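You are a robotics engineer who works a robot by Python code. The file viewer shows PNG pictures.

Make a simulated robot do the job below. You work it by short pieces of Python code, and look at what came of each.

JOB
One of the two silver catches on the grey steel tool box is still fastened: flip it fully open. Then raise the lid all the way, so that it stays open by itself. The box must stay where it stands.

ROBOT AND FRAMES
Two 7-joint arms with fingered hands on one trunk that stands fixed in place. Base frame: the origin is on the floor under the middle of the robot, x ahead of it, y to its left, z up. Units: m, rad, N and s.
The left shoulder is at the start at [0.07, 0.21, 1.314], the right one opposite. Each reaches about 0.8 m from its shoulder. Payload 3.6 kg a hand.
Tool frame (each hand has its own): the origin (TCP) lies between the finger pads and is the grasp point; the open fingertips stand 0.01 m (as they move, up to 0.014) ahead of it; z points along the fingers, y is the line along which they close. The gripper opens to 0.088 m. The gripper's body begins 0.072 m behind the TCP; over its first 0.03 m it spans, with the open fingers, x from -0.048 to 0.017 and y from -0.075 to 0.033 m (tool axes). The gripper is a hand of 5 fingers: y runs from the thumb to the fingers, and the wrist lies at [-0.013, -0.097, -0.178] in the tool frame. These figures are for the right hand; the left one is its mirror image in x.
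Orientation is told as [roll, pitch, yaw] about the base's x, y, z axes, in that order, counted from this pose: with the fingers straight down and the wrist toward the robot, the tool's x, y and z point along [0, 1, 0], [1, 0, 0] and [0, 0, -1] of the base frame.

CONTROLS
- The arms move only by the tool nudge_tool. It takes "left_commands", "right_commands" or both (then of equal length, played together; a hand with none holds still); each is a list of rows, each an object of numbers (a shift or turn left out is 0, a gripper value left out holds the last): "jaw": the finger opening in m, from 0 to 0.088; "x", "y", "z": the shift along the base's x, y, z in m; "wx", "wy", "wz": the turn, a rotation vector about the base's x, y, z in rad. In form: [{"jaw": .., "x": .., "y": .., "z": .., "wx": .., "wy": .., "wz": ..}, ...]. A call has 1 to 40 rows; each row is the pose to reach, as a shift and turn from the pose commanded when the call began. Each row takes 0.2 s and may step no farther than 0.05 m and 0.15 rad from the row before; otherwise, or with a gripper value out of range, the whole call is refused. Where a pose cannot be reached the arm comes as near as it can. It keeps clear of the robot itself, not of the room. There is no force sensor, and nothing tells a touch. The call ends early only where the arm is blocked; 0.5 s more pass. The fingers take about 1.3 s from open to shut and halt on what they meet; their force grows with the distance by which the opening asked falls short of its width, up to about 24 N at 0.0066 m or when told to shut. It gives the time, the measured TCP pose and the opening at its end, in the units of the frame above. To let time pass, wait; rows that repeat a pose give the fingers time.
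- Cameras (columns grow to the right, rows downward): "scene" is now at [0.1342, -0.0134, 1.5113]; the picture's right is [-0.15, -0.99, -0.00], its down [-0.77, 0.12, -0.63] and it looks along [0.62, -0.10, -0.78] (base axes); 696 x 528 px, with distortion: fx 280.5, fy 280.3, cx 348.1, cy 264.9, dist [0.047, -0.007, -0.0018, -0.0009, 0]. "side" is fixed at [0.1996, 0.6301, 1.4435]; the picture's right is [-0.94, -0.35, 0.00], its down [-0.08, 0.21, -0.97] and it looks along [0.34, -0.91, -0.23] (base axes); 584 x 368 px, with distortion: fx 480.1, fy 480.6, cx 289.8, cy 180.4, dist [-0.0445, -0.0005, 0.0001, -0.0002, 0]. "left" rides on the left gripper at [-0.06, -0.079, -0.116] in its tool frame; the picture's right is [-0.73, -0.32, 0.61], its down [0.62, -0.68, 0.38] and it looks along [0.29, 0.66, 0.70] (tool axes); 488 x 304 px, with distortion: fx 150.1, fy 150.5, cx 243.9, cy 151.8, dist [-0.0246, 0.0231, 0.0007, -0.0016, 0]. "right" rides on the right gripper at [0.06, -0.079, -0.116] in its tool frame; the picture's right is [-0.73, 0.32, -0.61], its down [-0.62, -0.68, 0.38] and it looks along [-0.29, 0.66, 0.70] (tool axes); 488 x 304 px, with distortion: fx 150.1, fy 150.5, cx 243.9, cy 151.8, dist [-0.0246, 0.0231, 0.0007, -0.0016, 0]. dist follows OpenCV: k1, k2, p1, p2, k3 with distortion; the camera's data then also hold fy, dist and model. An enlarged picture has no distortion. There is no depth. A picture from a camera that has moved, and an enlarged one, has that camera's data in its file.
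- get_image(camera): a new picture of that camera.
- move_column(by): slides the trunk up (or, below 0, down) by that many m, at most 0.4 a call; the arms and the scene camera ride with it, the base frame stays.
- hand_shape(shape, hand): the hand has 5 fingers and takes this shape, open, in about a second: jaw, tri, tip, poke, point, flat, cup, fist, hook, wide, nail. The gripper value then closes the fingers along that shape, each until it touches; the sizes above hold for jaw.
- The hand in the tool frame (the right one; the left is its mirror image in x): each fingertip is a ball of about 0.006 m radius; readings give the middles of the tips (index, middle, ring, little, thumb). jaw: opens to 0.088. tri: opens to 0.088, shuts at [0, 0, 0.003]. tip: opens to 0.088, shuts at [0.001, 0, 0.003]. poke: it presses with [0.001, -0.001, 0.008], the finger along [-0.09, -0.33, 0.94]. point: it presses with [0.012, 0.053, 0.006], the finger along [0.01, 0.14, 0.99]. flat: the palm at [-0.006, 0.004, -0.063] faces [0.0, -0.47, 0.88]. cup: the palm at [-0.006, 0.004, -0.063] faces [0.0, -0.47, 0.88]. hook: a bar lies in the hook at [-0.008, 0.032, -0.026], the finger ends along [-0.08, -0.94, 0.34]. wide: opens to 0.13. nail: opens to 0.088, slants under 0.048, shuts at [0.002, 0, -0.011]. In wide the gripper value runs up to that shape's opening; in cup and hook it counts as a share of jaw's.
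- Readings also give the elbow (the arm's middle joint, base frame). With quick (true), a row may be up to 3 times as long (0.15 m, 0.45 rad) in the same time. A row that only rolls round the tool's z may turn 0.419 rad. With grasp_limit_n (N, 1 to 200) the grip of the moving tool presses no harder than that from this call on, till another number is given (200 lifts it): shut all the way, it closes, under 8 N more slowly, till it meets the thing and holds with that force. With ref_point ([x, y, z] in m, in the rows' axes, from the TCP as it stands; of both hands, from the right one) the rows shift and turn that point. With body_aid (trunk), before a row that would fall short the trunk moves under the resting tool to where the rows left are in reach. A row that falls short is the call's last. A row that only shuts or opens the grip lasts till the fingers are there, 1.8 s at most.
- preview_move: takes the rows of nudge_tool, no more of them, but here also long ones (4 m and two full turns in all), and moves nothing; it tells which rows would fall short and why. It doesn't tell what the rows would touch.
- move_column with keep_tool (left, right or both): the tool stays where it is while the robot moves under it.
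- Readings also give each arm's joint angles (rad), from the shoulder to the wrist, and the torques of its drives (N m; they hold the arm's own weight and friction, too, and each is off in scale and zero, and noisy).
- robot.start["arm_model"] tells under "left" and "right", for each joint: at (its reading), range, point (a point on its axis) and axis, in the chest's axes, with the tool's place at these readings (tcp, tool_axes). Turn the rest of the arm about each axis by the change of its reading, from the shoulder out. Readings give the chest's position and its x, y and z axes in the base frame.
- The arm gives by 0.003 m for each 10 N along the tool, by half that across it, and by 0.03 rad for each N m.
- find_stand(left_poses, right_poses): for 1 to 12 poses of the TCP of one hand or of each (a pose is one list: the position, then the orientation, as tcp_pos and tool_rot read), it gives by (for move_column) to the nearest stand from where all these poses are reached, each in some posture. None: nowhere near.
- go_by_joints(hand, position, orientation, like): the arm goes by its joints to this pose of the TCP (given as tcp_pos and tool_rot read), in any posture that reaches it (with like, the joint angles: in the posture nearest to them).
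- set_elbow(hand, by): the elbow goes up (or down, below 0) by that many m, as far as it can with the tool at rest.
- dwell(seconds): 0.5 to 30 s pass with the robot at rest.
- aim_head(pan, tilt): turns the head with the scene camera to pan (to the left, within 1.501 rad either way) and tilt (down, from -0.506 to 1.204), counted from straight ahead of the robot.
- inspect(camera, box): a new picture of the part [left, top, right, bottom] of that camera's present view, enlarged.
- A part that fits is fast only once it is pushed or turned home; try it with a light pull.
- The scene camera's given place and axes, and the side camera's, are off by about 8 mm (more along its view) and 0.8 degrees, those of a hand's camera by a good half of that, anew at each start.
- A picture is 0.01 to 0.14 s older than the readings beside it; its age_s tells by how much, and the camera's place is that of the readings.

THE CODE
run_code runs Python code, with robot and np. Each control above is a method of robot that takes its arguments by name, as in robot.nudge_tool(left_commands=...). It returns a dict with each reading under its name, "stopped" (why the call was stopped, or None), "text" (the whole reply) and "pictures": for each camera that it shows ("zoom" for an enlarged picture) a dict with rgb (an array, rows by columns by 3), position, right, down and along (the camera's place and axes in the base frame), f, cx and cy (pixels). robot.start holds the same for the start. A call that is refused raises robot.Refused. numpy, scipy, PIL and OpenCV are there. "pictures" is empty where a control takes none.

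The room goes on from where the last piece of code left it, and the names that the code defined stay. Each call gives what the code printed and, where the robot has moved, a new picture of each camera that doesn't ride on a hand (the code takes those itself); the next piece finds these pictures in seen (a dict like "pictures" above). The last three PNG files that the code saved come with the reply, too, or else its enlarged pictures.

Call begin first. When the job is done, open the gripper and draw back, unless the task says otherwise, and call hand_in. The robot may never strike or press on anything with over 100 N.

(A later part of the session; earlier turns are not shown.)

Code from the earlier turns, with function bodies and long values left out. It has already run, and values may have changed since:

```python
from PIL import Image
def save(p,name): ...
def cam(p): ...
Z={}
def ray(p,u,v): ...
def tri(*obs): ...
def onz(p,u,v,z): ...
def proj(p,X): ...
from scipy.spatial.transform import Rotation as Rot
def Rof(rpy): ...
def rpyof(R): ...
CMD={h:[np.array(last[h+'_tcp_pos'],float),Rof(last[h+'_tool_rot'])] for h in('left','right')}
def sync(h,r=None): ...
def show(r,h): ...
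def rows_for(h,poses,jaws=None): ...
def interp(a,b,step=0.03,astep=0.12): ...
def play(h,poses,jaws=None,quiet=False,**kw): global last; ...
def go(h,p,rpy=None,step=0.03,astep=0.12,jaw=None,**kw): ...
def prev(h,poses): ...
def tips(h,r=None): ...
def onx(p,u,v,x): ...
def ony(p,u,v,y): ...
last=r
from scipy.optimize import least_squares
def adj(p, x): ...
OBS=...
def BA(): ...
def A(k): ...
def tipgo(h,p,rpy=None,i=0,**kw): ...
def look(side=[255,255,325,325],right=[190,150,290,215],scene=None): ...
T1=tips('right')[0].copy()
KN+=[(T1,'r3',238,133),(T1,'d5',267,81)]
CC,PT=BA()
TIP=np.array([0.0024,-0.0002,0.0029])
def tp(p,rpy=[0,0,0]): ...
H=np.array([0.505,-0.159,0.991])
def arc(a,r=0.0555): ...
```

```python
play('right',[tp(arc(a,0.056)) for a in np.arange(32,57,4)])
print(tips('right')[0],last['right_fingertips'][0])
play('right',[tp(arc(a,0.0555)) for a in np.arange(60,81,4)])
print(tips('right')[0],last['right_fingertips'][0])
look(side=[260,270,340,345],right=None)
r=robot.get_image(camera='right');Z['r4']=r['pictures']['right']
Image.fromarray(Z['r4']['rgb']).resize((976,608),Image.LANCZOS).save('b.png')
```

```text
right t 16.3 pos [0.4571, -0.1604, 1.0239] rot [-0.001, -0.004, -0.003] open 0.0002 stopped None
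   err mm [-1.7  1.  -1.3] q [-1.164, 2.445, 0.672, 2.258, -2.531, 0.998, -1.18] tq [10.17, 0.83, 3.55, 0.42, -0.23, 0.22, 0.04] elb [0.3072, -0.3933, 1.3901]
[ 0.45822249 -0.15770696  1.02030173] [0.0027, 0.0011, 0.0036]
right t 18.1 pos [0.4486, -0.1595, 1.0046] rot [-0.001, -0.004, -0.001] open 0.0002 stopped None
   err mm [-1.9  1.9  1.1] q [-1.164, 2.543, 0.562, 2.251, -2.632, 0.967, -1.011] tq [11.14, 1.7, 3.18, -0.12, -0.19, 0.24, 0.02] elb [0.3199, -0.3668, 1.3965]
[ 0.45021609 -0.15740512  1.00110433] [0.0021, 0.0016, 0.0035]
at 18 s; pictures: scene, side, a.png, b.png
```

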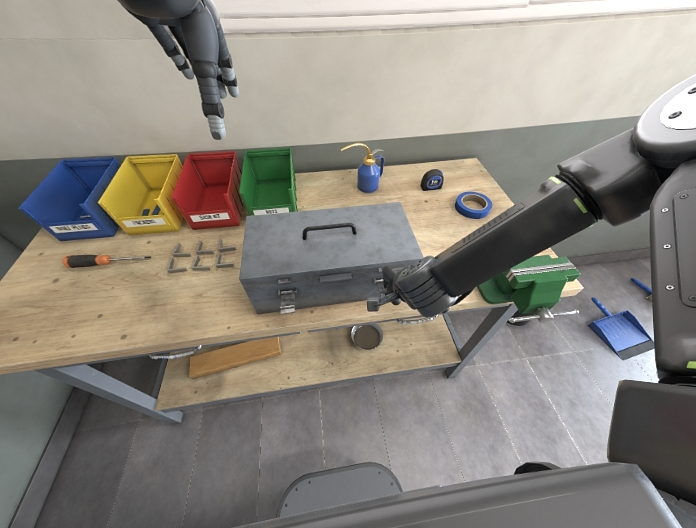

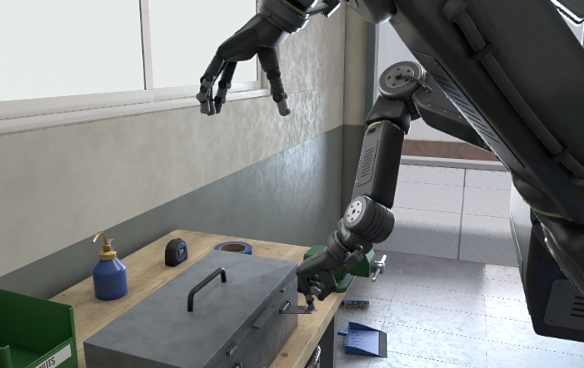

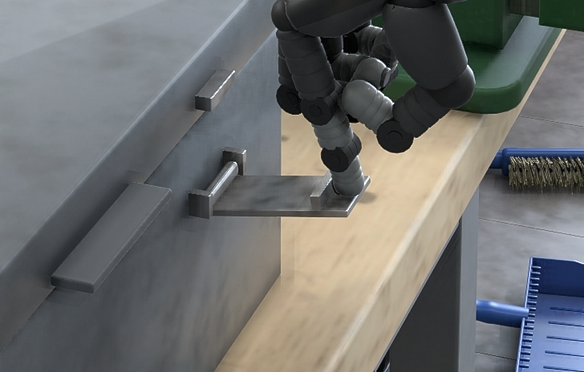

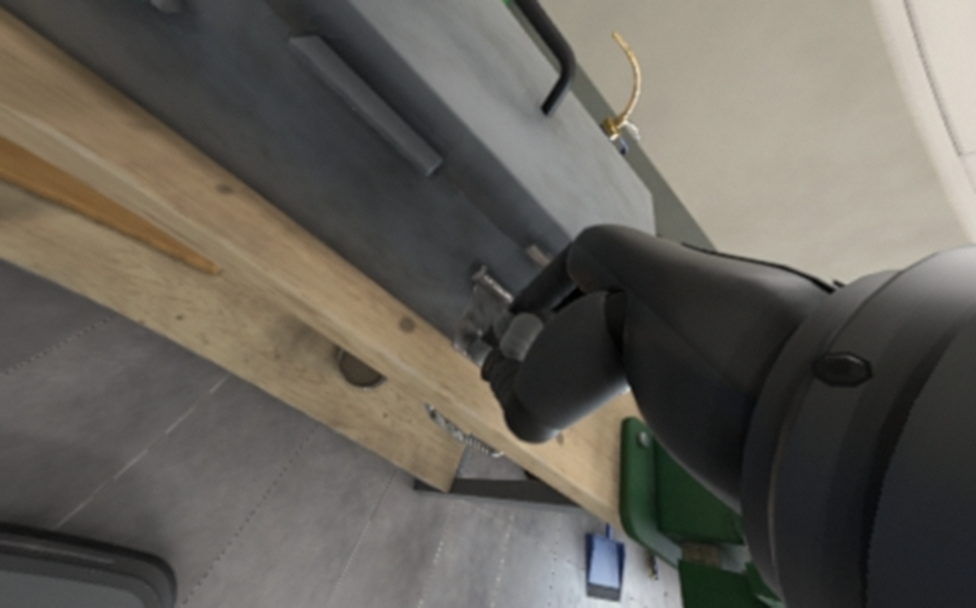

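```python
play('right',[tp(arc(80)+[0,0,dz]) for dz in (0.005,0.012,0.02,0.025)])
r=robot.set_elbow(hand='right',by=-0.15);last=r;show(r,'right');print(r['text'][:200])
look(side=[260,270,340,345],right=None)
r=robot.inspect(camera='side',box=[200,320,280,368]); Z['d6']=r['pictures']['zoom']; save(Z['d6'],'b.png')
```

```text
right t 19.5 pos [0.4499, -0.1586, 1.0272] rot [-0.001, -0.004, -0.003] open 0.0002 stopped None
   err mm [-0.6  2.8 -1.3] q [-1.101, 2.503, 0.599, 2.286, -2.545, 0.974, -1.089] tq [11.64, 2.05, 3.45, -0.43, -0.23, 0.09, -0.01] elb [0.3073, -0.3796, 1.4105]
right t 20.1 pos [0.45, -0.1591, 1.0271] rot [-0.003, -0.004, -0.003] open 0.0002 stopped None
   err mm [-0.5  2.3 -1.4] q [-1.131, 2.468, 0.639, 2.286, -2.534, 0.998, -1.136] tq [10.61, 1.4, 3.89, 0.05, -0.36, 0.24, -0.01] elb [0.3088, -0.3863, 1.4019]
clock: 20.1
left_tcp_pos: [0.4709, 0.0605, 1.3909]
left_tool_rot: [-0.001, 0.004, 0.002]
left_opening: 0.0877
left_shape: jaw
left_fingertips: [[-0.0053, 0.0488, 0.0019], [0.0083, 0.0512, 0.002], [0.0
at 20 s; pictures: scene, side, a.png, b.png
```

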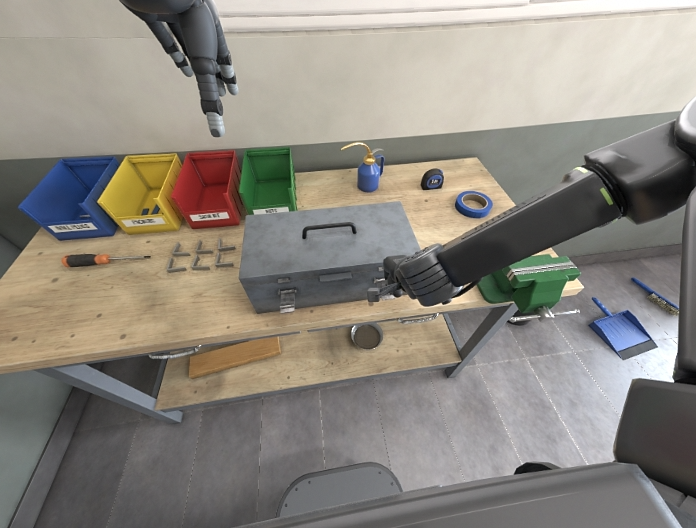

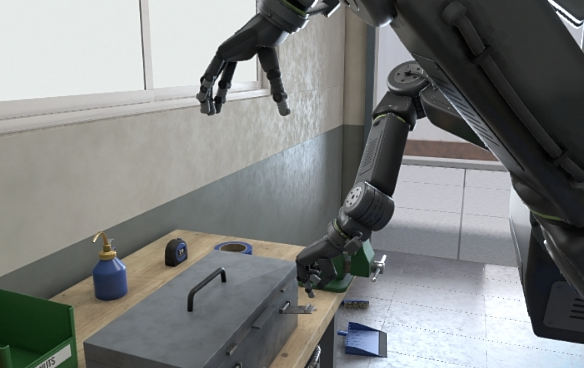

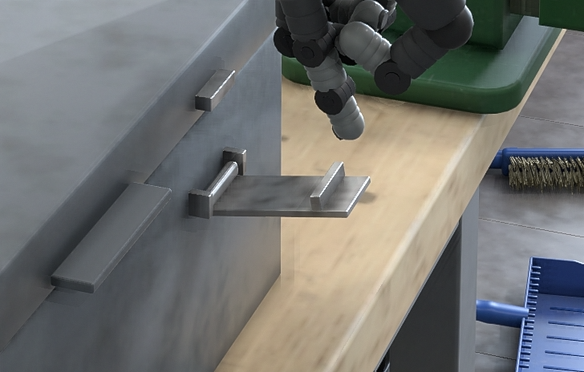

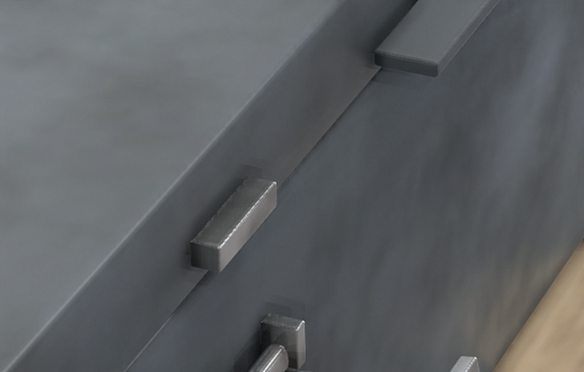

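```python
r=robot.move_column(by=-0.10,keep_tool='right');last=r;show(r,'right');print(r['chest position'],r['left_tcp_pos'])
sync('left')
print('left hook corner',ony(A('d6'),470,357,0.046), 'left bracket',ony(A('d6'),303,322,0.043))
print('right hook corner',ony(A('dl'),342,163,-0.173),'right bracket',ony(A('dl'),245,150,-0.176), 'tip',ony(A('dl'),370,177,-0.173),ony(A('dl'),348,211,-0.143),ony(A('dl'),213,210,-0.143))
```

```text
right t 22.3 pos [0.4508, -0.1596, 1.0295] rot [-0.001, -0.004, -0.003] open 0.0002 stopped None
   err mm [0.3 1.8 1. ] q [-0.815, 2.414, 0.679, 2.358, -2.171, 0.965, -1.354] tq [9.41, 3.18, 3.88, -1.57, -0.41, 0.1, 0.08] elb [0.2604, -0.4013, 1.3686]
[0.0034, -0.0004, 1.2184] [0.4712, 0.0613, 1.2918]
left hook corner [0.4609 0.046  1.0017] left bracket [0.5008 0.043  0.9988]
right hook corner [ 0.4595 -0.173   1.0013] right bracket [ 0.501  -0.176   0.9982] tip [ 0.448  -0.173   0.9974] [ 0.4473 -0.143   0.9984] [ 0.502  -0.143   0.9888]
at 22 s; pictures: scene, side
```

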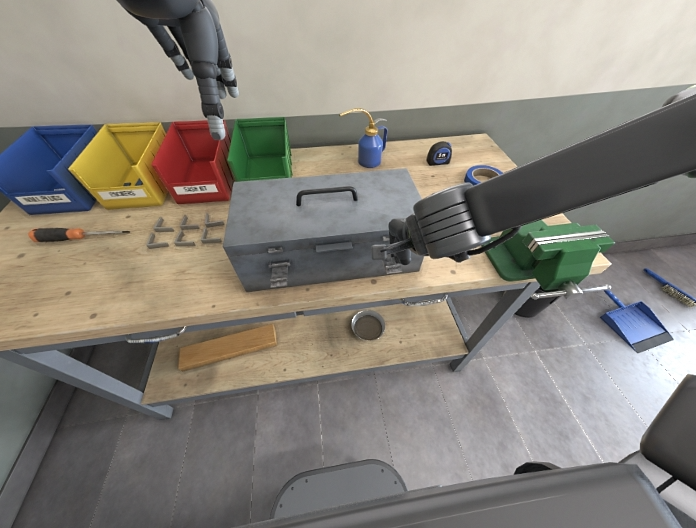

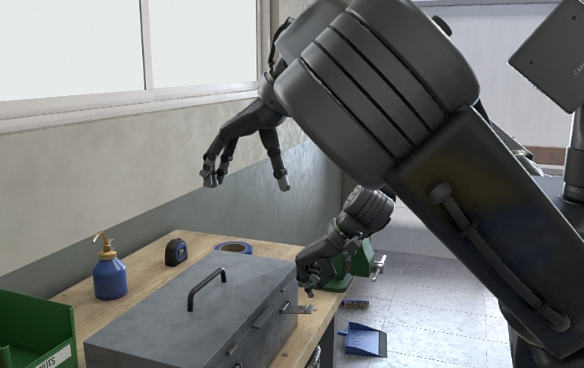

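```python
play('right',[tp(arc(80)+[0.001,0,dz]) for dz in (0.018,0.012,0.007,0.004,0.004)])
print(tips('right')[0],last['right_fingertips'][0])
for dz in (0.001,-0.0015,-0.004):
    play('right',[tp(arc(80)+[0.001,0,dz])]*2)
    print(tips('right')[0],last['right_fingertips'][0])
look(side=[260,270,340,345],right=None)
```

```text
right t 23.5 pos [0.4513, -0.16, 1.0075] rot [-0.003, -0.004, -0.003] open 0.0002 stopped None
   err mm [-0.2  1.4 -0. ] q [-0.883, 2.424, 0.667, 2.347, -2.257, 0.967, -1.304] tq [9.86, 3.03, 3.9, -1.25, -0.38, 0.08, 0.05] elb [0.27, -0.3997, 1.3519]
[ 0.45221779 -0.15781115  1.00469704] [0.0022, 0.0009, 0.0028]
right t 24.2 pos [0.4519, -0.1598, 1.0056] rot [-0.001, -0.004, -0.003] open 0.0002 stopped None
   err mm [0.4 1.6 1.1] q [-0.892, 2.424, 0.665, 2.346, -2.267, 0.967, -1.297] tq [9.82, 2.57, 3.91, -1.09, -0.39, 0.11, 0.07] elb [0.273, -0.3998, 1.3494]
[ 0.45311249 -0.15790533  1.00390291] [0.0019, 0.0012, 0.0017]
right t 25.2 pos [0.4518, -0.1599, 1.0033] rot [-0.001, -0.005, -0.003] open 0.0002 stopped None
   err mm [0.3 1.5 1.3] q [-0.895, 2.424, 0.663, 2.346, -2.276, 0.967, -1.292] tq [8.19, 2.33, 2.26, 0.12, 0.2, -0.19, -0.04] elb [0.2754, -0.398, 1.3491]
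[ 0.45251719 -0.15800444  1.00100163] [0.0019, 0.0007, 0.0023]
right t 26.3 pos [0.4522, -0.1599, 1.003] rot [0.002, -0.008, -0.004] open 0.0002 stopped None
   err mm [0.7 1.5 3.5] q [-0.899, 2.424, 0.663, 2.346, -2.283, 0.969, -1.286] tq [4.91, 3.37, 1.19, 1.39, 0.83, -0.48, -0.05] elb [0.2739, -0.3965, 1.3489]
[ 0.45112482 -0.15749188  1.00109606] [0.0024, -0.0011, 0.0019]
at 26 s; pictures: scene, side, a.png
```

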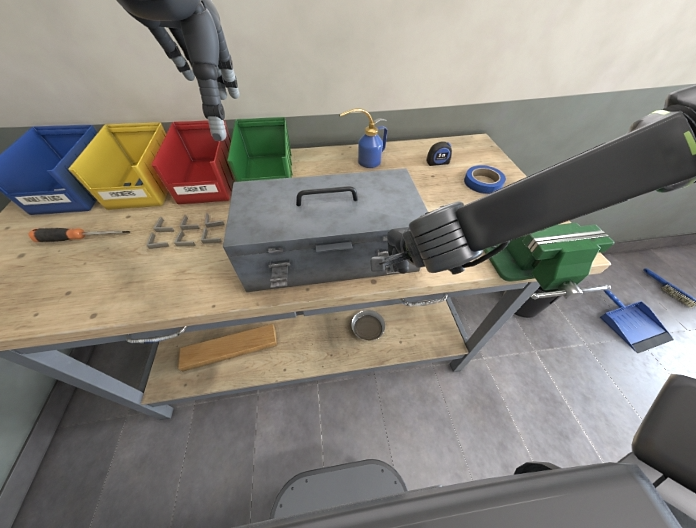

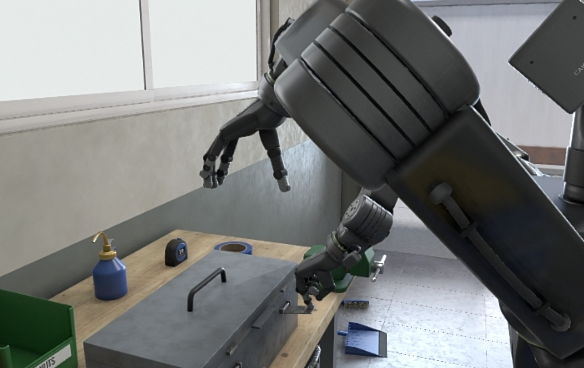

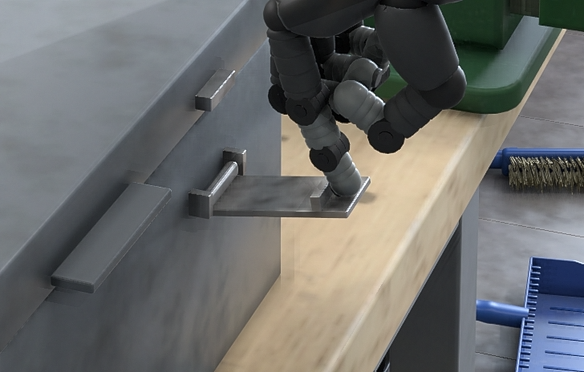

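```python
play('right',[tp(arc(80)+[0.001,0,dz]) for dz in (0.003,0.012,0.03,0.05)])
go('right',[0.41,-0.17,1.15],[0,0,0])
AM=robot.start['arm_model']
def fk(h,q,chest=None):
    m=AM[h];Rm=np.eye(3);t=np.zeros(3);pts=[];axs=[]
    for i in range(7):
        p=np.array(m['point'][i]);a=np.array(m['axis'][i]);a=a/np.linalg.norm(a)
        pts.append(Rm@p+t);axs.append(Rm@a)
        Ri=Rot.from_rotvec(a*(q[i]-m['at'][i])).as_matrix()
        t=Rm@(p-Ri@p)+t;Rm=Rm@Ri
    c=np.array(last['chest position']) if chest is None else np.array(chest)
    return Rm@np.array(m['tcp'])+t+c,Rm@np.array(m['tool_axes']).T,np.array(pts)+c,np.array(axs)
p,R,pts,_=fk('right',last['right_joint angles']);print(p,last['right_tcp_pos'],rpyof(R),pts[3],last['right_elbow'])
def ik(h,p,R,q0,chest=None,w=0.003):
    lo,hi=np.array(AM[h]['range']).T;q0=np.clip(q0,lo+.021,hi-.021)
    def f(q):
        pp,RR,_,_=fk(h,q,chest)
        return np.r_[pp-p,0.2*Rot.from_matrix(RR@R.T).as_rotvec(),w*(q-q0)]
    s=least_squares(f,q0,bounds=(lo+.02,hi-.02))
    return s.x,np.linalg.norm(s.fun[:6]),np.min(np.minimum(s.x-lo,hi-s.x))
HG=np.array([0.709,-0.049,1.025])
def lidpt(rel,a):
    return HG+Rot.from_rotvec([0,np.radians(a),0]).apply(rel)
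REL=np.array([0.500-0.709,0,0.002])
def pitch_of(a): return np.radians(-85+a*0.64)
rng=np.random.default_rng(0)
lo,hi=np.array(AM['right']['range']).T
for cz in (1.22,1.31):
  sols=[]
  for k in range(14):
    q,e,m=ik('right',lidpt(REL,0),Rof([0,pitch_of(0),0]),rng.uniform(lo,hi),[0.002,0,cz],w=0.0005)
    if e<1e-3: print(cz,np.round(q,2),round(m,2),np.round(fk('right',q,[0.002,0,cz])[2][3],2))
print('table edge',[onz(adj(seen['scene'],CC[0]),u,v,0.90) for u,v in ((100,333),(300,307),(480,282))])
```

```text
right t 27.7 pos [0.4506, -0.1595, 1.0533] rot [0.0, -0.004, 0.0] open 0.0002 stopped None
   err mm [-0.9  1.9 -0.2] q [-0.75, 2.384, 0.716, 2.356, -2.056, 0.979, -1.445] tq [10.09, 2.67, 4.03, -2.07, -0.25, 0.02, 0.01] elb [0.2474, -0.4068, 1.3749]
right t 29.1 pos [0.4101, -0.1669, 1.1503] rot [0.0, -0.004, 0.0] open 0.0002 stopped None
   err mm [0.1 3.1 0.3] q [-0.424, 2.274, 0.796, 2.416, -1.642, 1.086, -1.698] tq [7.63, 4.76, 3.92, -3.33, -0.29, -0.04, -0.01] elb [0.177, -0.4298, 1.4008]
[ 0.40804117 -0.16696689  1.15204062] [0.4101, -0.1669, 1.1503] [-0.0003552  -0.0076103  -0.00121643] [ 0.17710037 -0.43019763  1.40113285] [0.177, -0.4298, 1.4008]
1.22 [ 0.57  0.52 -1.39  1.9   1.64  1.39 -1.38] 0.02 [ 0.23 -0.34  0.99]
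1.22 [-0.27 -0.38 -0.2   1.9  -0.31  0.45 -0.13] 0.02 [ 0.02 -0.09  0.94]
1.22 [ 0.51  0.51 -1.32  1.9  -1.53 -1.34  1.76] 0.07 [ 0.21 -0.33  0.98]
1.22 [ 0.57  0.52 -1.39  1.9  -1.5  -1.39  1.76] 0.02 [ 0.23 -0.34  0.99]
1.22 [-0.15 -0.04 -0.46  1.9  -2.47 -0.52  2.2 ] 0.36 [ 0.05 -0.18  0.91]
1.31 [-0.11  0.   -0.48  1.58  0.53  0.8  -0.7 ] 0.4 [ 0.06 -0.2   1.  ]
1.31 [ 0.42  0.42 -1.34  1.58 -1.7  -1.39  2.01] 0.02 [ 0.19 -0.31  1.05]
1.31 [ 0.12  0.28 -0.9   1.58  1.09  1.08 -1.02] 0.34 [ 0.12 -0.27  1.01]
1.31 [-0.23 -0.38 -0.08  1.58 -0.31  0.75 -0.1 ] 0.02 [ 0.03 -0.09  1.03]
1.31 [ 0.42  0.42 -1.34  1.58 -1.7  -1.39  2.01] 0.02 [ 0.19 -0.31  1.05]
1.31 [-0.23 -0.38 -0.08  1.58 -0.31  0.75 -0.1 ] 0.02 [ 0.03 -0.09  1.03]
1.31 [-0.23 -0.38 -0.08  1.58 -0.31  0.75 -0.11] 0.02 [ 0.03 -0.09  1.03]
table edge [array([0.4551, 0.4155, 0.9   ]), array([0.4559, 0.034 , 0.9   ]), array([ 0.4631, -0.3756,  0.9   ])]
at 29 s; pictures: scene, side
```

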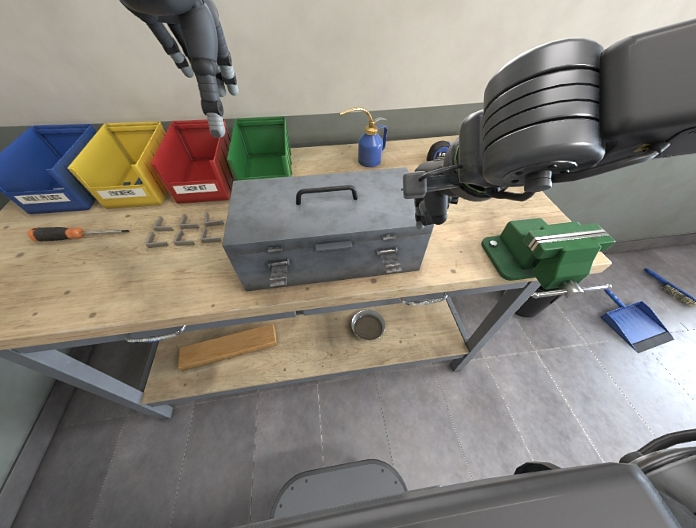

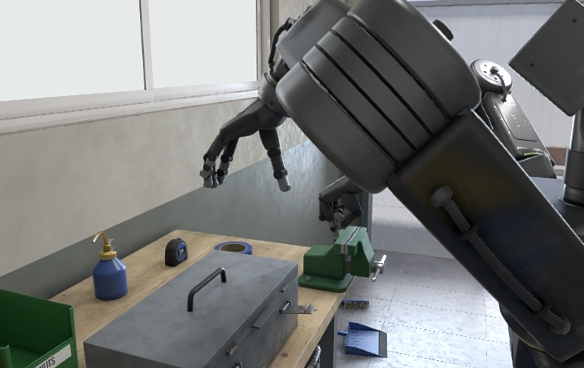

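```python
for cz in (1.22,1.26,1.31):
  for q in ([0.12,0.35,-0.9,1.7,1.09,1.08,-1.02],[0.12,0.35,-0.9,1.7,-2.05,-1.08,2.1]):
    print('cz',cz)
    for a in range(0,116,5):
        q,e,m=ik('right',lidpt(REL,a),Rof([0,pitch_of(a),0]),np.array(q),[0.002,0,cz],w=0.001)
        if a%15==0 or a>100: print('  ',a,np.round(q,2),round(e,4),round(m,2),np.round(fk('right',q,[0.002,0,cz])[2][3],2),np.round(fk('right',q,[0.002,0,cz])[2][5],2))
```

```text
cz 1.22
   0 [ 0.11  0.3  -0.83  1.9   1.28  0.9  -1.32] 0.0 0.51 [ 0.12 -0.28  0.93] [ 0.31 -0.06  0.95]
   15 [ 0.12  0.24 -0.73  2.13  1.78  0.79 -1.87] 0.0 0.38 [ 0.13 -0.26  0.92] [ 0.31 -0.06  1.03]
   30 [ 0.33  0.19 -0.71  2.24  2.29  1.   -2.31] 0.0 0.28 [ 0.19 -0.25  0.94] [ 0.33 -0.06  1.12]
   45 [ 0.57  0.11 -0.63  2.18  2.63  1.24 -2.54] 0.0 0.17 [ 0.25 -0.23  0.97] [ 0.36 -0.06  1.19]
   60 [ 0.78 -0.   -0.5   2.    2.83  1.39 -2.68] 0.0 0.02 [ 0.3  -0.19  1.02] [ 0.41 -0.06  1.26]
   75 [ 0.92 -0.28 -0.21  1.7   2.8   1.39 -2.98] 0.0 0.02 [ 0.32 -0.12  1.07] [ 0.47 -0.06  1.31]
   90 [ 1.17 -0.3  -0.09  1.3   2.84  1.38 -2.98] 0.0 0.02 [ 0.35 -0.12  1.13] [ 0.54 -0.06  1.35]
   105 [ 1.51 -0.29  0.07  0.63  2.84  1.21 -2.93] 0.0 0.02 [ 0.37 -0.12  1.23] [ 0.62 -0.06  1.37]
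   110 [ 1.72 -0.26  0.11  0.2   2.84  1.01 -2.87] 0.0075 0.02 [ 0.36 -0.13  1.29] [ 0.63 -0.06  1.36]
   115 [ 1.7  -0.25  0.13  0.19  2.84  0.99 -2.88] 0.0253 0.02 [ 0.36 -0.14  1.29] [ 0.64 -0.07  1.35]
cz 1.22
   0 [ 0.11  0.31 -0.83  1.9  -1.86 -0.9   1.82] 0.0 0.51 [ 0.12 -0.28  0.93] [ 0.31 -0.06  0.95]
   15 [ 0.13  0.24 -0.74  2.13 -1.36 -0.79  1.28] 0.0 0.38 [ 0.13 -0.26  0.92] [ 0.31 -0.06  1.03]
   30 [ 0.33  0.2  -0.71  2.24 -0.85 -1.    0.83] 0.0 0.28 [ 0.19 -0.25  0.94] [ 0.33 -0.06  1.12]
   45 [ 0.57  0.11 -0.63  2.18 -0.52 -1.24  0.61] 0.0 0.17 [ 0.26 -0.23  0.97] [ 0.36 -0.06  1.19]
   60 [ 0.78  0.   -0.5   2.   -0.31 -1.39  0.46] 0.0 0.02 [ 0.3  -0.2   1.02] [ 0.41 -0.06  1.26]
   75 [ 0.92 -0.28 -0.21  1.7  -0.34 -1.39  0.17] 0.0 0.02 [ 0.32 -0.12  1.07] [ 0.47 -0.06  1.31]
   90 [ 1.17 -0.31 -0.08  1.3  -0.31 -1.38  0.16] 0.0 0.03 [ 0.35 -0.11  1.13] [ 0.54 -0.06  1.35]
   105 [ 1.51 -0.27  0.01  0.63 -0.25 -1.21  0.23] 0.0 0.13 [ 0.37 -0.13  1.23] [ 0.62 -0.06  1.37]
   110 [ 1.72 -0.25  0.01  0.2  -0.2  -1.01  0.28] 0.0075 0.16 [ 0.36 -0.13  1.29] [ 0.63 -0.06  1.36]
   115 [ 1.7  -0.23 -0.02  0.19 -0.16 -0.99  0.28] 0.0253 0.16 [ 0.36 -0.14  1.29] [ 0.64 -0.07  1.35]
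cz 1.26
   0 [ 0.11  0.31 -0.86  1.77  1.19  0.98 -1.18] 0.0 0.44 [ 0.12 -0.28  0.97] [ 0.31 -0.06  0.95]
   15 [ 0.08  0.25 -0.74  2.04  1.61  0.78 -1.67] 0.0 0.48 [ 0.11 -0.27  0.96] [ 0.31 -0.06  1.03]
   30 [ 0.24  0.21 -0.72  2.17  2.17  0.91 -2.18] 0.0 0.34 [ 0.16 -0.26  0.97] [ 0.33 -0.06  1.12]
   45 [ 0.47  0.15 -0.65  2.16  2.55  1.15 -2.45] 0.0 0.27 [ 0.23 -0.24  1.  ] [ 0.36 -0.06  1.19]
   60 [ 0.7   0.07 -0.56  2.    2.8   1.32 -2.59] 0.0 0.06 [ 0.29 -0.21  1.04] [ 0.41 -0.06  1.26]
   75 [ 0.84 -0.18 -0.31  1.73  2.84  1.35 -2.87] 0.0 0.02 [ 0.31 -0.14  1.08] [ 0.47 -0.06  1.31]
   90 [ 1.07 -0.29 -0.12  1.35  2.84  1.34 -2.96] 0.0 0.02 [ 0.34 -0.12  1.14] [ 0.54 -0.06  1.35]
   105 [ 1.38 -0.29  0.04  0.75  2.84  1.2  -2.94] 0.0 0.02 [ 0.36 -0.12  1.23] [ 0.62 -0.06  1.37]
   110 [ 1.65 -0.26  0.09  0.2   2.84  0.98 -2.86] 0.0012 0.02 [ 0.36 -0.13  1.31] [ 0.64 -0.06  1.37]
   115 [ 1.64 -0.25  0.11  0.19  2.84  0.95 -2.87] 0.0195 0.02 [ 0.37 -0.14  1.31] [ 0.65 -0.07  1.36]
cz 1.26
   0 [ 0.11  0.31 -0.86  1.77 -1.95 -0.98  1.96] 0.0 0.43 [ 0.12 -0.28  0.97] [ 0.31 -0.06  0.95]
   15 [ 0.08  0.25 -0.75  2.04 -1.53 -0.78  1.47] 0.0 0.48 [ 0.12 -0.27  0.96] [ 0.31 -0.06  1.03]
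   30 [ 0.24  0.22 -0.72  2.17 -0.98 -0.91  0.97] 0.0 0.34 [ 0.16 -0.26  0.97] [ 0.33 -0.06  1.12]
   45 [ 0.47  0.15 -0.66  2.16 -0.59 -1.15  0.7 ] 0.0 0.26 [ 0.23 -0.24  1.  ] [ 0.36 -0.06  1.19]
   60 [ 0.7   0.07 -0.56  2.   -0.34 -1.32  0.56] 0.0 0.09 [ 0.29 -0.22  1.04] [ 0.41 -0.06  1.26]
   75 [ 0.9  -0.03 -0.45  1.73 -0.19 -1.39  0.45] 0.0 0.02 [ 0.33 -0.19  1.09] [ 0.47 -0.06  1.31]
   90 [ 1.11 -0.11 -0.35  1.35 -0.11 -1.38  0.37] 0.0 0.04 [ 0.35 -0.17  1.15] [ 0.54 -0.06  1.35]
   105 [ 1.4  -0.17 -0.28  0.75 -0.03 -1.22  0.34] 0.0 0.19 [ 0.37 -0.15  1.24] [ 0.62 -0.06  1.37]
   110 [ 1.66 -0.23 -0.24  0.2   0.01 -0.98  0.33] 0.0012 0.17 [ 0.36 -0.13  1.31] [ 0.64 -0.06  1.37]
   115 [ 1.64 -0.21 -0.27  0.19  0.05 -0.95  0.32] 0.0195 0.16 [ 0.37 -0.14  1.31] [ 0.65 -0.07  1.36]
cz 1.31
   0 [ 0.12  0.29 -0.91  1.58  1.1   1.09 -1.03] 0.0 0.33 [ 0.13 -0.27  1.01] [ 0.31 -0.06  0.95]
   15 [ 0.06  0.27 -0.78  1.89  1.43  0.83 -1.44] 0.0 0.59 [ 0.11 -0.27  1.01] [ 0.31 -0.06  1.03]
   30 [ 0.15  0.23 -0.72  2.07  1.99  0.82 -1.98] 0.0 0.44 [ 0.14 -0.26  1.01] [ 0.33 -0.06  1.12]
   45 [ 0.37  0.19 -0.68  2.11  2.44  1.03 -2.32] 0.0 0.38 [ 0.2  -0.25  1.03] [ 0.36 -0.06  1.19]
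   60 [ 0.6   0.12 -0.61  1.99  2.74  1.22 -2.49] 0.0 0.12 [ 0.26 -0.23  1.07] [ 0.41 -0.06  1.26]
   75 [ 0.73 -0.11 -0.37  1.75  2.84  1.26 -2.78] 0.0 0.02 [ 0.29 -0.16  1.1 ] [ 0.47 -0.06  1.31]
   90 [ 0.95 -0.26 -0.16  1.39  2.84  1.26 -2.94] 0.0 0.02 [ 0.33 -0.13  1.16] [ 0.54 -0.06  1.35]
   105 [ 1.25 -0.29  0.    0.83  2.84  1.15 -2.93] 0.0 0.02 [ 0.36 -0.12  1.25] [ 0.62 -0.06  1.37]
   110 [ 1.44 -0.27  0.05  0.46  2.84  1.03 -2.89] 0.0 0.02 [ 0.37 -0.13  1.3 ] [ 0.64 -0.06  1.37]
   115 [ 1.56 -0.25  0.09  0.19  2.83  0.89 -2.85] 0.0147 0.03 [ 0.37 -0.14  1.34] [ 0.65 -0.07  1.36]
cz 1.31
   0 [ 0.13  0.29 -0.91  1.58 -2.04 -1.09  2.11] 0.0 0.33 [ 0.13 -0.27  1.01] [ 0.31 -0.06  0.95]
   15 [ 0.06  0.28 -0.79  1.89 -1.7  -0.83  1.7 ] 0.0 0.58 [ 0.11 -0.27  1.01] [ 0.31 -0.06  1.03]
   30 [ 0.15  0.23 -0.72  2.07 -1.15 -0.82  1.16] 0.0 0.44 [ 0.14 -0.26  1.01] [ 0.33 -0.06  1.12]
   45 [ 0.37  0.19 -0.69  2.11 -0.7  -1.04  0.83] 0.0 0.38 [ 0.2  -0.25  1.04] [ 0.36 -0.06  1.19]
   60 [ 0.6   0.12 -0.61  1.99 -0.4  -1.22  0.65] 0.0 0.19 [ 0.26 -0.23  1.07] [ 0.41 -0.06  1.26]
   75 [ 0.81  0.05 -0.53  1.75 -0.2  -1.31  0.55] 0.0 0.1 [ 0.31 -0.21  1.12] [ 0.47 -0.06  1.31]
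   90 [ 1.03 -0.02 -0.47  1.39 -0.06 -1.31  0.48] 0.0 0.1 [ 0.35 -0.19  1.17] [ 0.54 -0.06  1.35]
   105 [ 1.29 -0.11 -0.42  0.83  0.04 -1.18  0.41] 0.0 0.23 [ 0.37 -0.16  1.25] [ 0.62 -0.06  1.37]
   110 [ 1.45 -0.17 -0.39  0.46  0.08 -1.04  0.38] 0.0 0.23 [ 0.37 -0.15  1.3 ] [ 0.64 -0.06  1.37]
   115 [ 1.57 -0.2  -0.39  0.19  0.13 -0.89  0.35] 0.0147 0.16 [ 0.37 -0.14  1.34] [ 0.65 -0.07  1.36]
at 29 s; pictures: none, as the robot has not moved
```

```python
r=robot.move_column(by=0.10);last=r;sync('left');sync('right');print(r['chest position'],r['trunk travel left (down, up)']);show(r,'right')
ps=interp(CMD['left'],([0.46,0.24,1.42],Rof([0,0,0])));pr=prev('left',ps)
if 'every row is in reach' in pr['text']: play('left',ps)
r=robot.hand_shape(shape='jaw',hand='right');last=r
Pp=np.array([0.47,-0.16,1.24]);rp=[0,np.radians(-75),0]
q,e,m=ik('right',Pp,Rof(rp),np.array([0.3,0.35,-0.75,2.07,-1.15,-0.82,1.16]),w=0.001);print(q,e,m,fk('right',q)[2][[3,5]])
```

```text
[0.0038, -0.0006, 1.3109] [-0.85, 0.09]
right t 31.0 pos [0.4105, -0.1681, 1.2507] rot [0.0, -0.004, 0.0] open 0.0002 stopped None
   err mm [0. 0. 0.] q [-0.428, 2.267, 0.808, 2.414, -1.635, 1.098, -1.705] tq [7.58, 4.07, 3.84, -3.01, -0.3, -0.02, 0.0] elb [0.1791, -0.4321, 1.4983]
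every row is in reach
left fingertips at the last pose, as now bent (base frame): [[0.508, 0.236, 1.419], [0.509, 0.25, 1.418], [0.509, 0.264, 1.421], [0.507, 0.277, 1.437], [0.409, 0.242, 1.419]]
left t 33.2 pos [0.46, 0.2428, 1.4205] rot [-0.001, 0.004, 0.002] open 0.0877 stopped None
   err mm [0.  2.8 0.5] q [2.73, 0.944, -2.07, 1.841, 1.836, -1.428, 0.803] tq [8.65, -6.37, 4.77, -3.44, -0.34, 0.2, 0.16] elb [0.1609, 0.4449, 1.4939]
[ 0.07440236  0.64303079 -0.52881356  2.49327    -0.98992911 -0.88010142
  1.21909761] 0.0051372927477398925 0.020000000000000462 [[ 0.11431329 -0.38058252  1.06317142]
 [ 0.27729549 -0.17155624  1.18726203]]
at 34 s; pictures: scene, side
```

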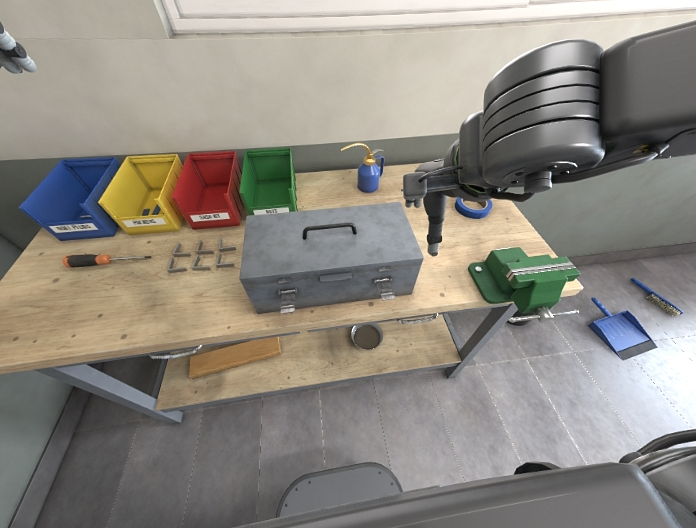

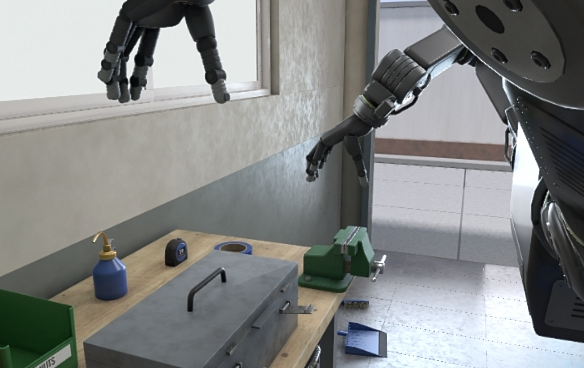

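```python
Pp=np.array([0.53,-0.12,1.23]);rp=[0,float(np.radians(-72)),0]
q,e,m=ik('right',Pp,Rof(rp),np.array([0.3,0.35,-0.75,2.07,-1.15,-0.82,1.16]),w=0.001);print(q,e,m,fk('right',q)[2][[3,5]])
q0=np.array(last['right_joint angles'])
for s in np.linspace(0,1,11):
    p,R,pts,_=fk('right',q0+(q-q0)*s);print(np.round(p,2),np.round(pts[3],2),np.round(pts[5],2))
try:
    r=robot.go_by_joints(hand='right',position=Pp.tolist(),orientation=rp,like=q.tolist());last=r;sync('right');show(r,'right')
except robot.Refused as e: print('refused',e)
```

```text
[ 0.29336667  0.48859562 -0.63340373  2.30000834 -0.87468543 -0.90897842
  1.09894659] 4.867355133461386e-06 0.2132616617479708 [[ 0.17348634 -0.33716923  1.05471589]
 [ 0.33087101 -0.1326334   1.19273394]]
[ 0.41 -0.17  1.25] [ 0.18 -0.43  1.5 ] [ 0.31 -0.18  1.43]
[ 0.41 -0.16  1.26] [ 0.15 -0.47  1.46] [ 0.32 -0.23  1.42]
[ 0.42 -0.15  1.27] [ 0.13 -0.49  1.42] [ 0.32 -0.27  1.4 ]
[ 0.44 -0.16  1.3 ] [ 0.11 -0.51  1.37] [ 0.32 -0.31  1.37]
[ 0.46 -0.18  1.32] [ 0.1  -0.52  1.31] [ 0.32 -0.33  1.34]
[ 0.47 -0.2   1.34] [ 0.1  -0.51  1.26] [ 0.32 -0.33  1.3 ]
[ 0.49 -0.22  1.33] [ 0.1  -0.49  1.2 ] [ 0.33 -0.32  1.26]
[ 0.51 -0.23  1.31] [ 0.11 -0.47  1.15] [ 0.33 -0.29  1.22]
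[ 0.52 -0.22  1.28] [ 0.13 -0.43  1.11] [ 0.34 -0.25  1.2 ]
[ 0.53 -0.18  1.25] [ 0.15 -0.39  1.08] [ 0.34 -0.19  1.19]
[ 0.53 -0.12  1.23] [ 0.17 -0.34  1.05] [ 0.33 -0.13  1.19]
refused it found no way there; nothing moved
at 34 s; pictures: scene, side
```

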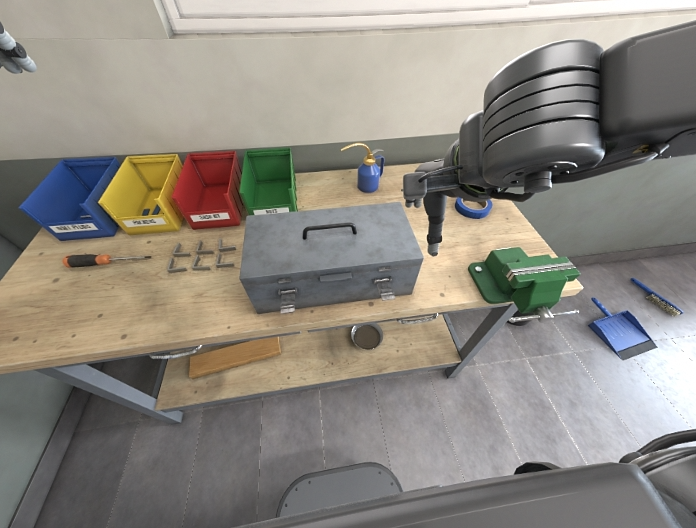

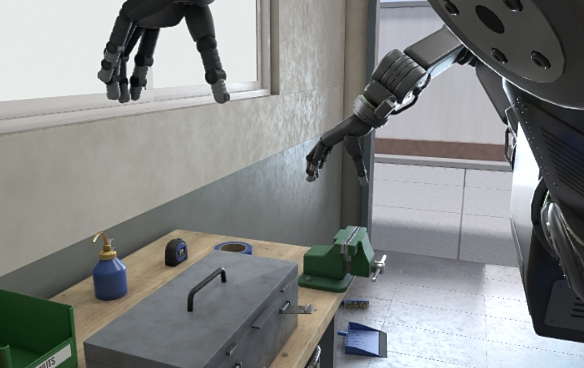

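```python
qT=q.copy()
def gj(h,qq):
    global last
    p,R,pts,_=fk(h,qq)
    try:
        r=robot.go_by_joints(hand=h,position=p.tolist(),orientation=rpyof(R).tolist(),like=list(map(float,qq)));last=r;sync(h);show(r,h);return True
    except robot.Refused as e: print('refused',np.round(qq,2),e);return False
for s in (0.35,0.7,1.0):
    if not gj('right',q0+(qT-q0)*s): break
```

```text
right t 35.9 pos [0.4466, -0.1657, 1.3139] rot [1.85, 0.93, -0.116] open 0.086 stopped None
   err mm [0. 0. 0.] q [-0.15, 1.648, 0.272, 2.388, -1.412, 0.384, -0.681] tq [5.5, 8.96, 4.98, -0.84, -0.07, -0.72, -0.02] elb [0.102, -0.5139, 1.345]
refused [ 0.08  1.02 -0.2   2.34 -1.11 -0.31  0.26] it found no way there; nothing moved
at 36 s; pictures: scene, side
```

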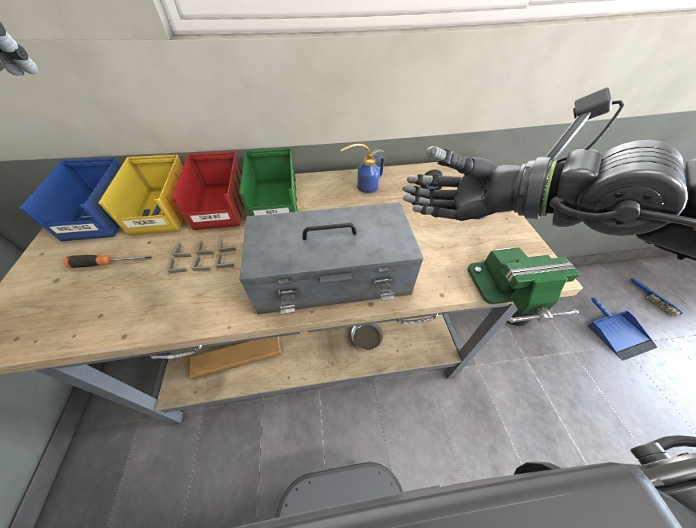

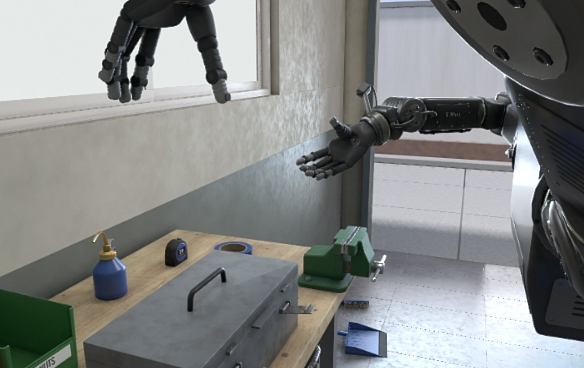

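```python
cands=[qT,
 ik('right',np.array([0.58,-0.2,1.25]),Rof([0,-1.2,0]),np.array([0.4,0.7,-0.75,2.0,-0.9,-0.82,1.16]),w=0.001)[0],
 np.array([0.3,1.0,-0.4,2.0,-1.11,-0.5,0.5]),
 np.array([0.1,1.3,0.0,2.1,-1.2,0.3,0.2])]
for c in cands:
    p,R,pts,_=fk('right',c);print(np.round(c,2),np.round(p,2),np.round(rpyof(R),2),np.round(pts[3],2))
    if p[2]>1.2 and gj('right',c): break
```

```text
[ 0.29  0.49 -0.63  2.3  -0.87 -0.91  1.1 ] [ 0.53 -0.12  1.23] [ 0.   -1.26 -0.  ] [ 0.17 -0.34  1.06]
refused [ 0.29  0.49 -0.63  2.3  -0.87 -0.91  1.1 ] it found no way there; nothing moved
[ 0.46  0.78 -0.58  2.2  -0.59 -0.87  1.26] [ 0.58 -0.2   1.25] [-0.  -1.2 -0. ] [ 0.19 -0.42  1.12]
right t 38.8 pos [0.5796, -0.2002, 1.2498] rot [-0.006, -1.202, 0.006] open 0.086 stopped None
   err mm [0. 0. 0.] q [1.316, 1.073, -1.597, 2.218, -0.599, -1.216, 1.815] tq [10.55, 1.43, 5.56, 0.94, -0.54, -0.18, 0.0] elb [0.2382, -0.4653, 1.2677]
at 39 s; pictures: scene, side
```

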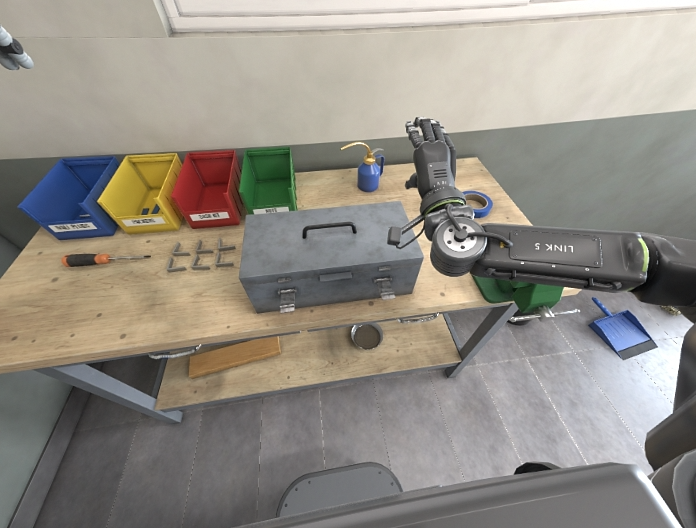

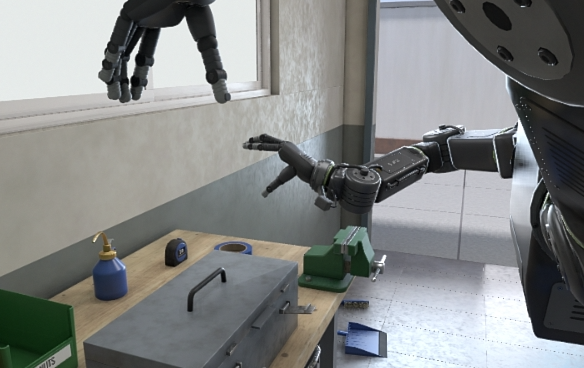

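```python
r=robot.set_elbow(hand='right',by=-0.15);last=r;show(r,'right')
YC=-0.043
HG=np.array([0.709,YC,1.025])
way=[([0.52,-0.10,1.17],Rof([0,-1.3,0])),([0.45,-0.06,1.12],Rof([0,-1.4,0])),([0.44,YC,1.04],Rof([0,pitch_of(0),0])),([0.46,YC,1.027],Rof([0,pitch_of(0),0]))]
pr=prev('right',way)
pr=prev('right',way+[(lidpt(REL,a),Rof([0,pitch_of(a),0])) for a in range(0,111,5)])
print(pr.keys())
```

```text
right t 40.4 pos [0.5795, -0.1998, 1.2495] rot [-0.012, -1.202, 0.016] open 0.086 stopped None
   err mm [-0.1  0.4 -0.3] q [0.471, 0.798, -0.586, 2.215, -0.586, -0.881, 1.265] tq [8.72, 4.3, 4.52, 2.75, -0.51, 0.25, 0.0] elb [0.1929, -0.4187, 1.1242]
every row is in reach
right fingertips at the last pose, as now bent (base frame): [[0.467, -0.038, 1.076], [0.469, -0.052, 1.077], [0.465, -0.066, 1.077], [0.449, -0.079, 1.076], [0.457, -0.043, 0.977]]
every row is in reach
right fingertips at the last pose, as now bent (base frame): [[0.831, -0.038, 1.231], [0.832, -0.052, 1.23], [0.831, -0.066, 1.233], [0.825, -0.079, 1.248], [0.735, -0.043, 1.207]]
dict_keys(['stopped', 'text', 'every row is in reach', 'right fingertips at the last pose, as now bent (base frame)', 'pictures'])
at 40 s; pictures: scene, side
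```

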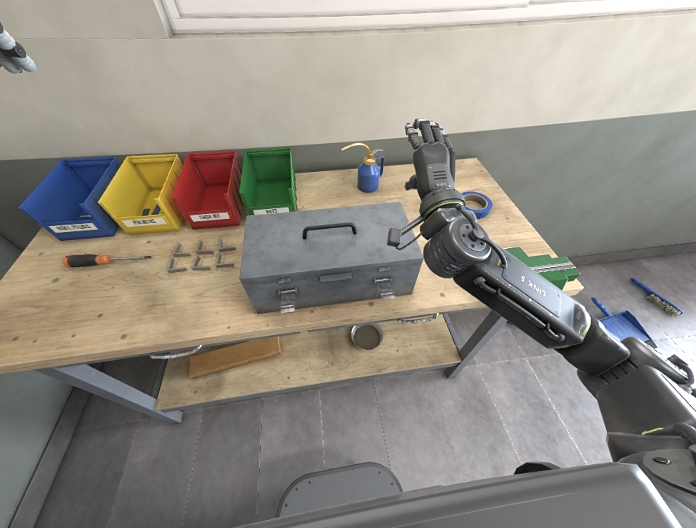

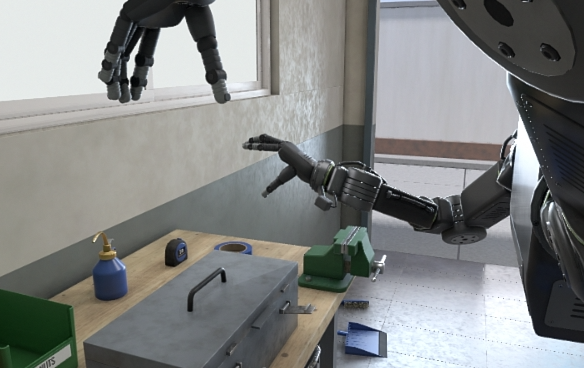

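```python
sync('right')
ps=[];cur=CMD['right']
for w in way[:2]:
    ps+=interp(cur,w,0.025,0.1);cur=w
play('right',ps,[0.024]*len(ps))
ps=[];cur=CMD['right']
for w in way[2:]:
    ps+=interp(cur,w,0.015,0.1);cur=w
play('right',ps,[0.024]*len(ps))
print(tips('right'),last['right_fingertips'])
look(side=[235,285,335,368],right=[170,110,310,200],scene=[290,245,390,320])
```

```text
right t 43.0 pos [0.4516, -0.0594, 1.1212] rot [0.028, -1.399, -0.028] open 0.0226 stopped None
   err mm [1.6 0.6 1.2] q [0.08, 0.452, -0.97, 2.101, -1.691, -1.047, 1.635] tq [5.3, 0.06, 1.64, 4.73, -0.53, -0.13, 0.06] elb [0.1081, -0.3234, 1.0326]
right t 45.6 pos [0.4609, -0.0431, 1.027] rot [0.075, -1.476, -0.082] open 0.0226 stopped None
   err mm [ 0.9 -0.1  0. ] q [0.105, 0.346, -1.037, 1.658, -1.988, -1.204, 2.028] tq [4.97, -0.51, 1.3, 5.09, -0.5, -0.29, -0.01] elb [0.1192, -0.2924, 1.0208]
[[ 0.46661972 -0.03786637  1.04457993]
 [ 0.46718412 -0.05206795  1.04411449]
 [ 0.46267066 -0.06633569  1.04412973]
 [ 0.45234442 -0.07988394  1.04741357]
 [ 0.46147771 -0.04288202  1.00976983]] [[0.0054, 0.018, 0.004], [-0.0088, 0.0177, 0.0047], [-0.0231, 0.0174, 0.0003], [-0.0367, 0.0198, -0.0102], [0.0001, -0.0171, 0.0022]]
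at 46 s; pictures: scene, side, a.png, b.png, c.png
```

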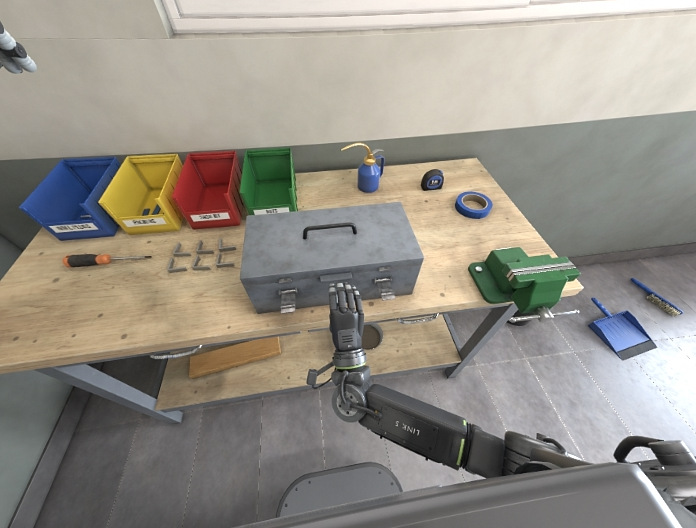

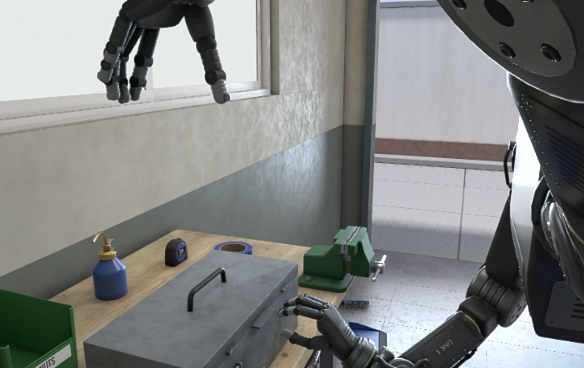

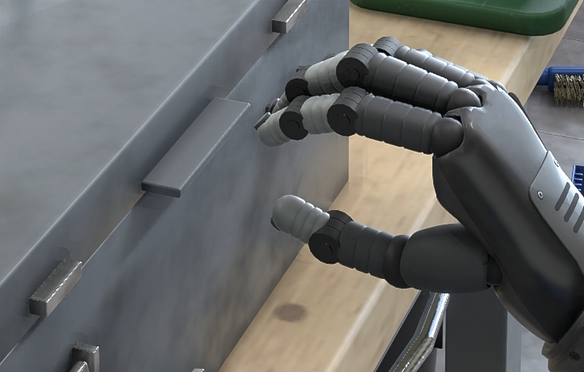

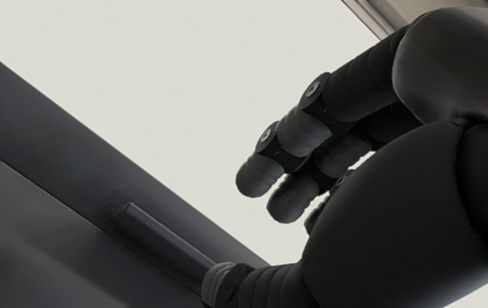

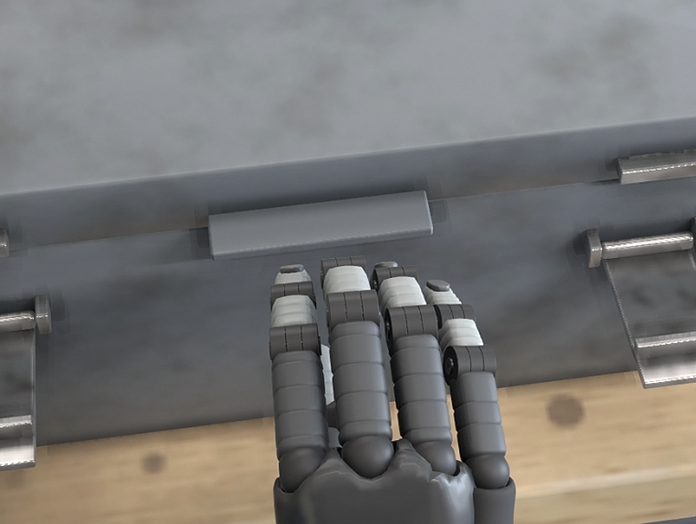

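```python
def As(k,c): return adj(Z[k],CC[c])
tt=tips('right')
print('side pred idx,thumb',proj(As('dl',1),tt[0]),proj(As('dl',1),tt[4]))
print('hand pred idx,mid,thumb',proj(As('rl',2),tt[0]),proj(As('rl',2),tt[1]),proj(As('rl',2),tt[4]))
print('lip L bottom',tri((As('dl',1),180,196),(As('rl',2),128,210)),ony(As('dl',1),180,190,-0.0144),ony(As('dl',1),180,197,-0.0144),ony(As('dl',1),142,190,-0.0144))
go('right',[0.480,YC,1.027],[0,np.radians(-89),0],step=0.008)
go('right',[0.496,YC,1.027],[0,np.radians(-89),0],step=0.004)
print(tips('right'))
look(side=[235,295,305,355],right=[190,130,290,200])
```

```text
side pred idx,thumb [273.13589999 134.28325543] [291.79910848 214.30104973]
hand pred idx,mid,thumb [250.50671376 184.55957476] [280.77663395 211.93392122] [226.24877204 288.51119234]
lip L bottom (array([ 0.495 , -0.0154,  1.0258]), [0.0002, 0.0002]) [ 0.4944 -0.0144  1.0291] [ 0.4944 -0.0144  1.0262] [ 0.5098 -0.0144  1.026 ]
right t 46.8 pos [0.48, -0.0429, 1.0269] rot [0.322, -1.552, -0.324] open 0.0226 stopped None
   err mm [ 0.   0.1 -0.1] q [0.138, 0.298, -0.993, 1.541, -2.082, -1.216, 2.136] tq [6.2, -1.37, 1.8, 4.62, -0.34, -0.27, -0.01] elb [0.129, -0.2761, 1.0201]
right t 48.3 pos [0.4967, -0.0441, 1.026] rot [0.312, -1.55, -0.318] open 0.0226 stopped None
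   err mm [ 0.7 -1.1 -1. ] q [0.175, 0.281, -0.986, 1.497, -2.07, -1.206, 2.154] tq [6.76, -1.36, 1.79, 4.63, -0.36, -0.31, 0.04] elb [0.135, -0.2738, 1.0189]
[[ 0.50108743 -0.03884099  1.04395141]
 [ 0.50169526 -0.05304264  1.04354698]
 [ 0.49720357 -0.06731402  1.04324285]
 [ 0.48667076 -0.08086677  1.04576332]
 [ 0.49856237 -0.04390188  1.0088608 ]]
at 48 s; pictures: scene, side, a.png, b.png
```

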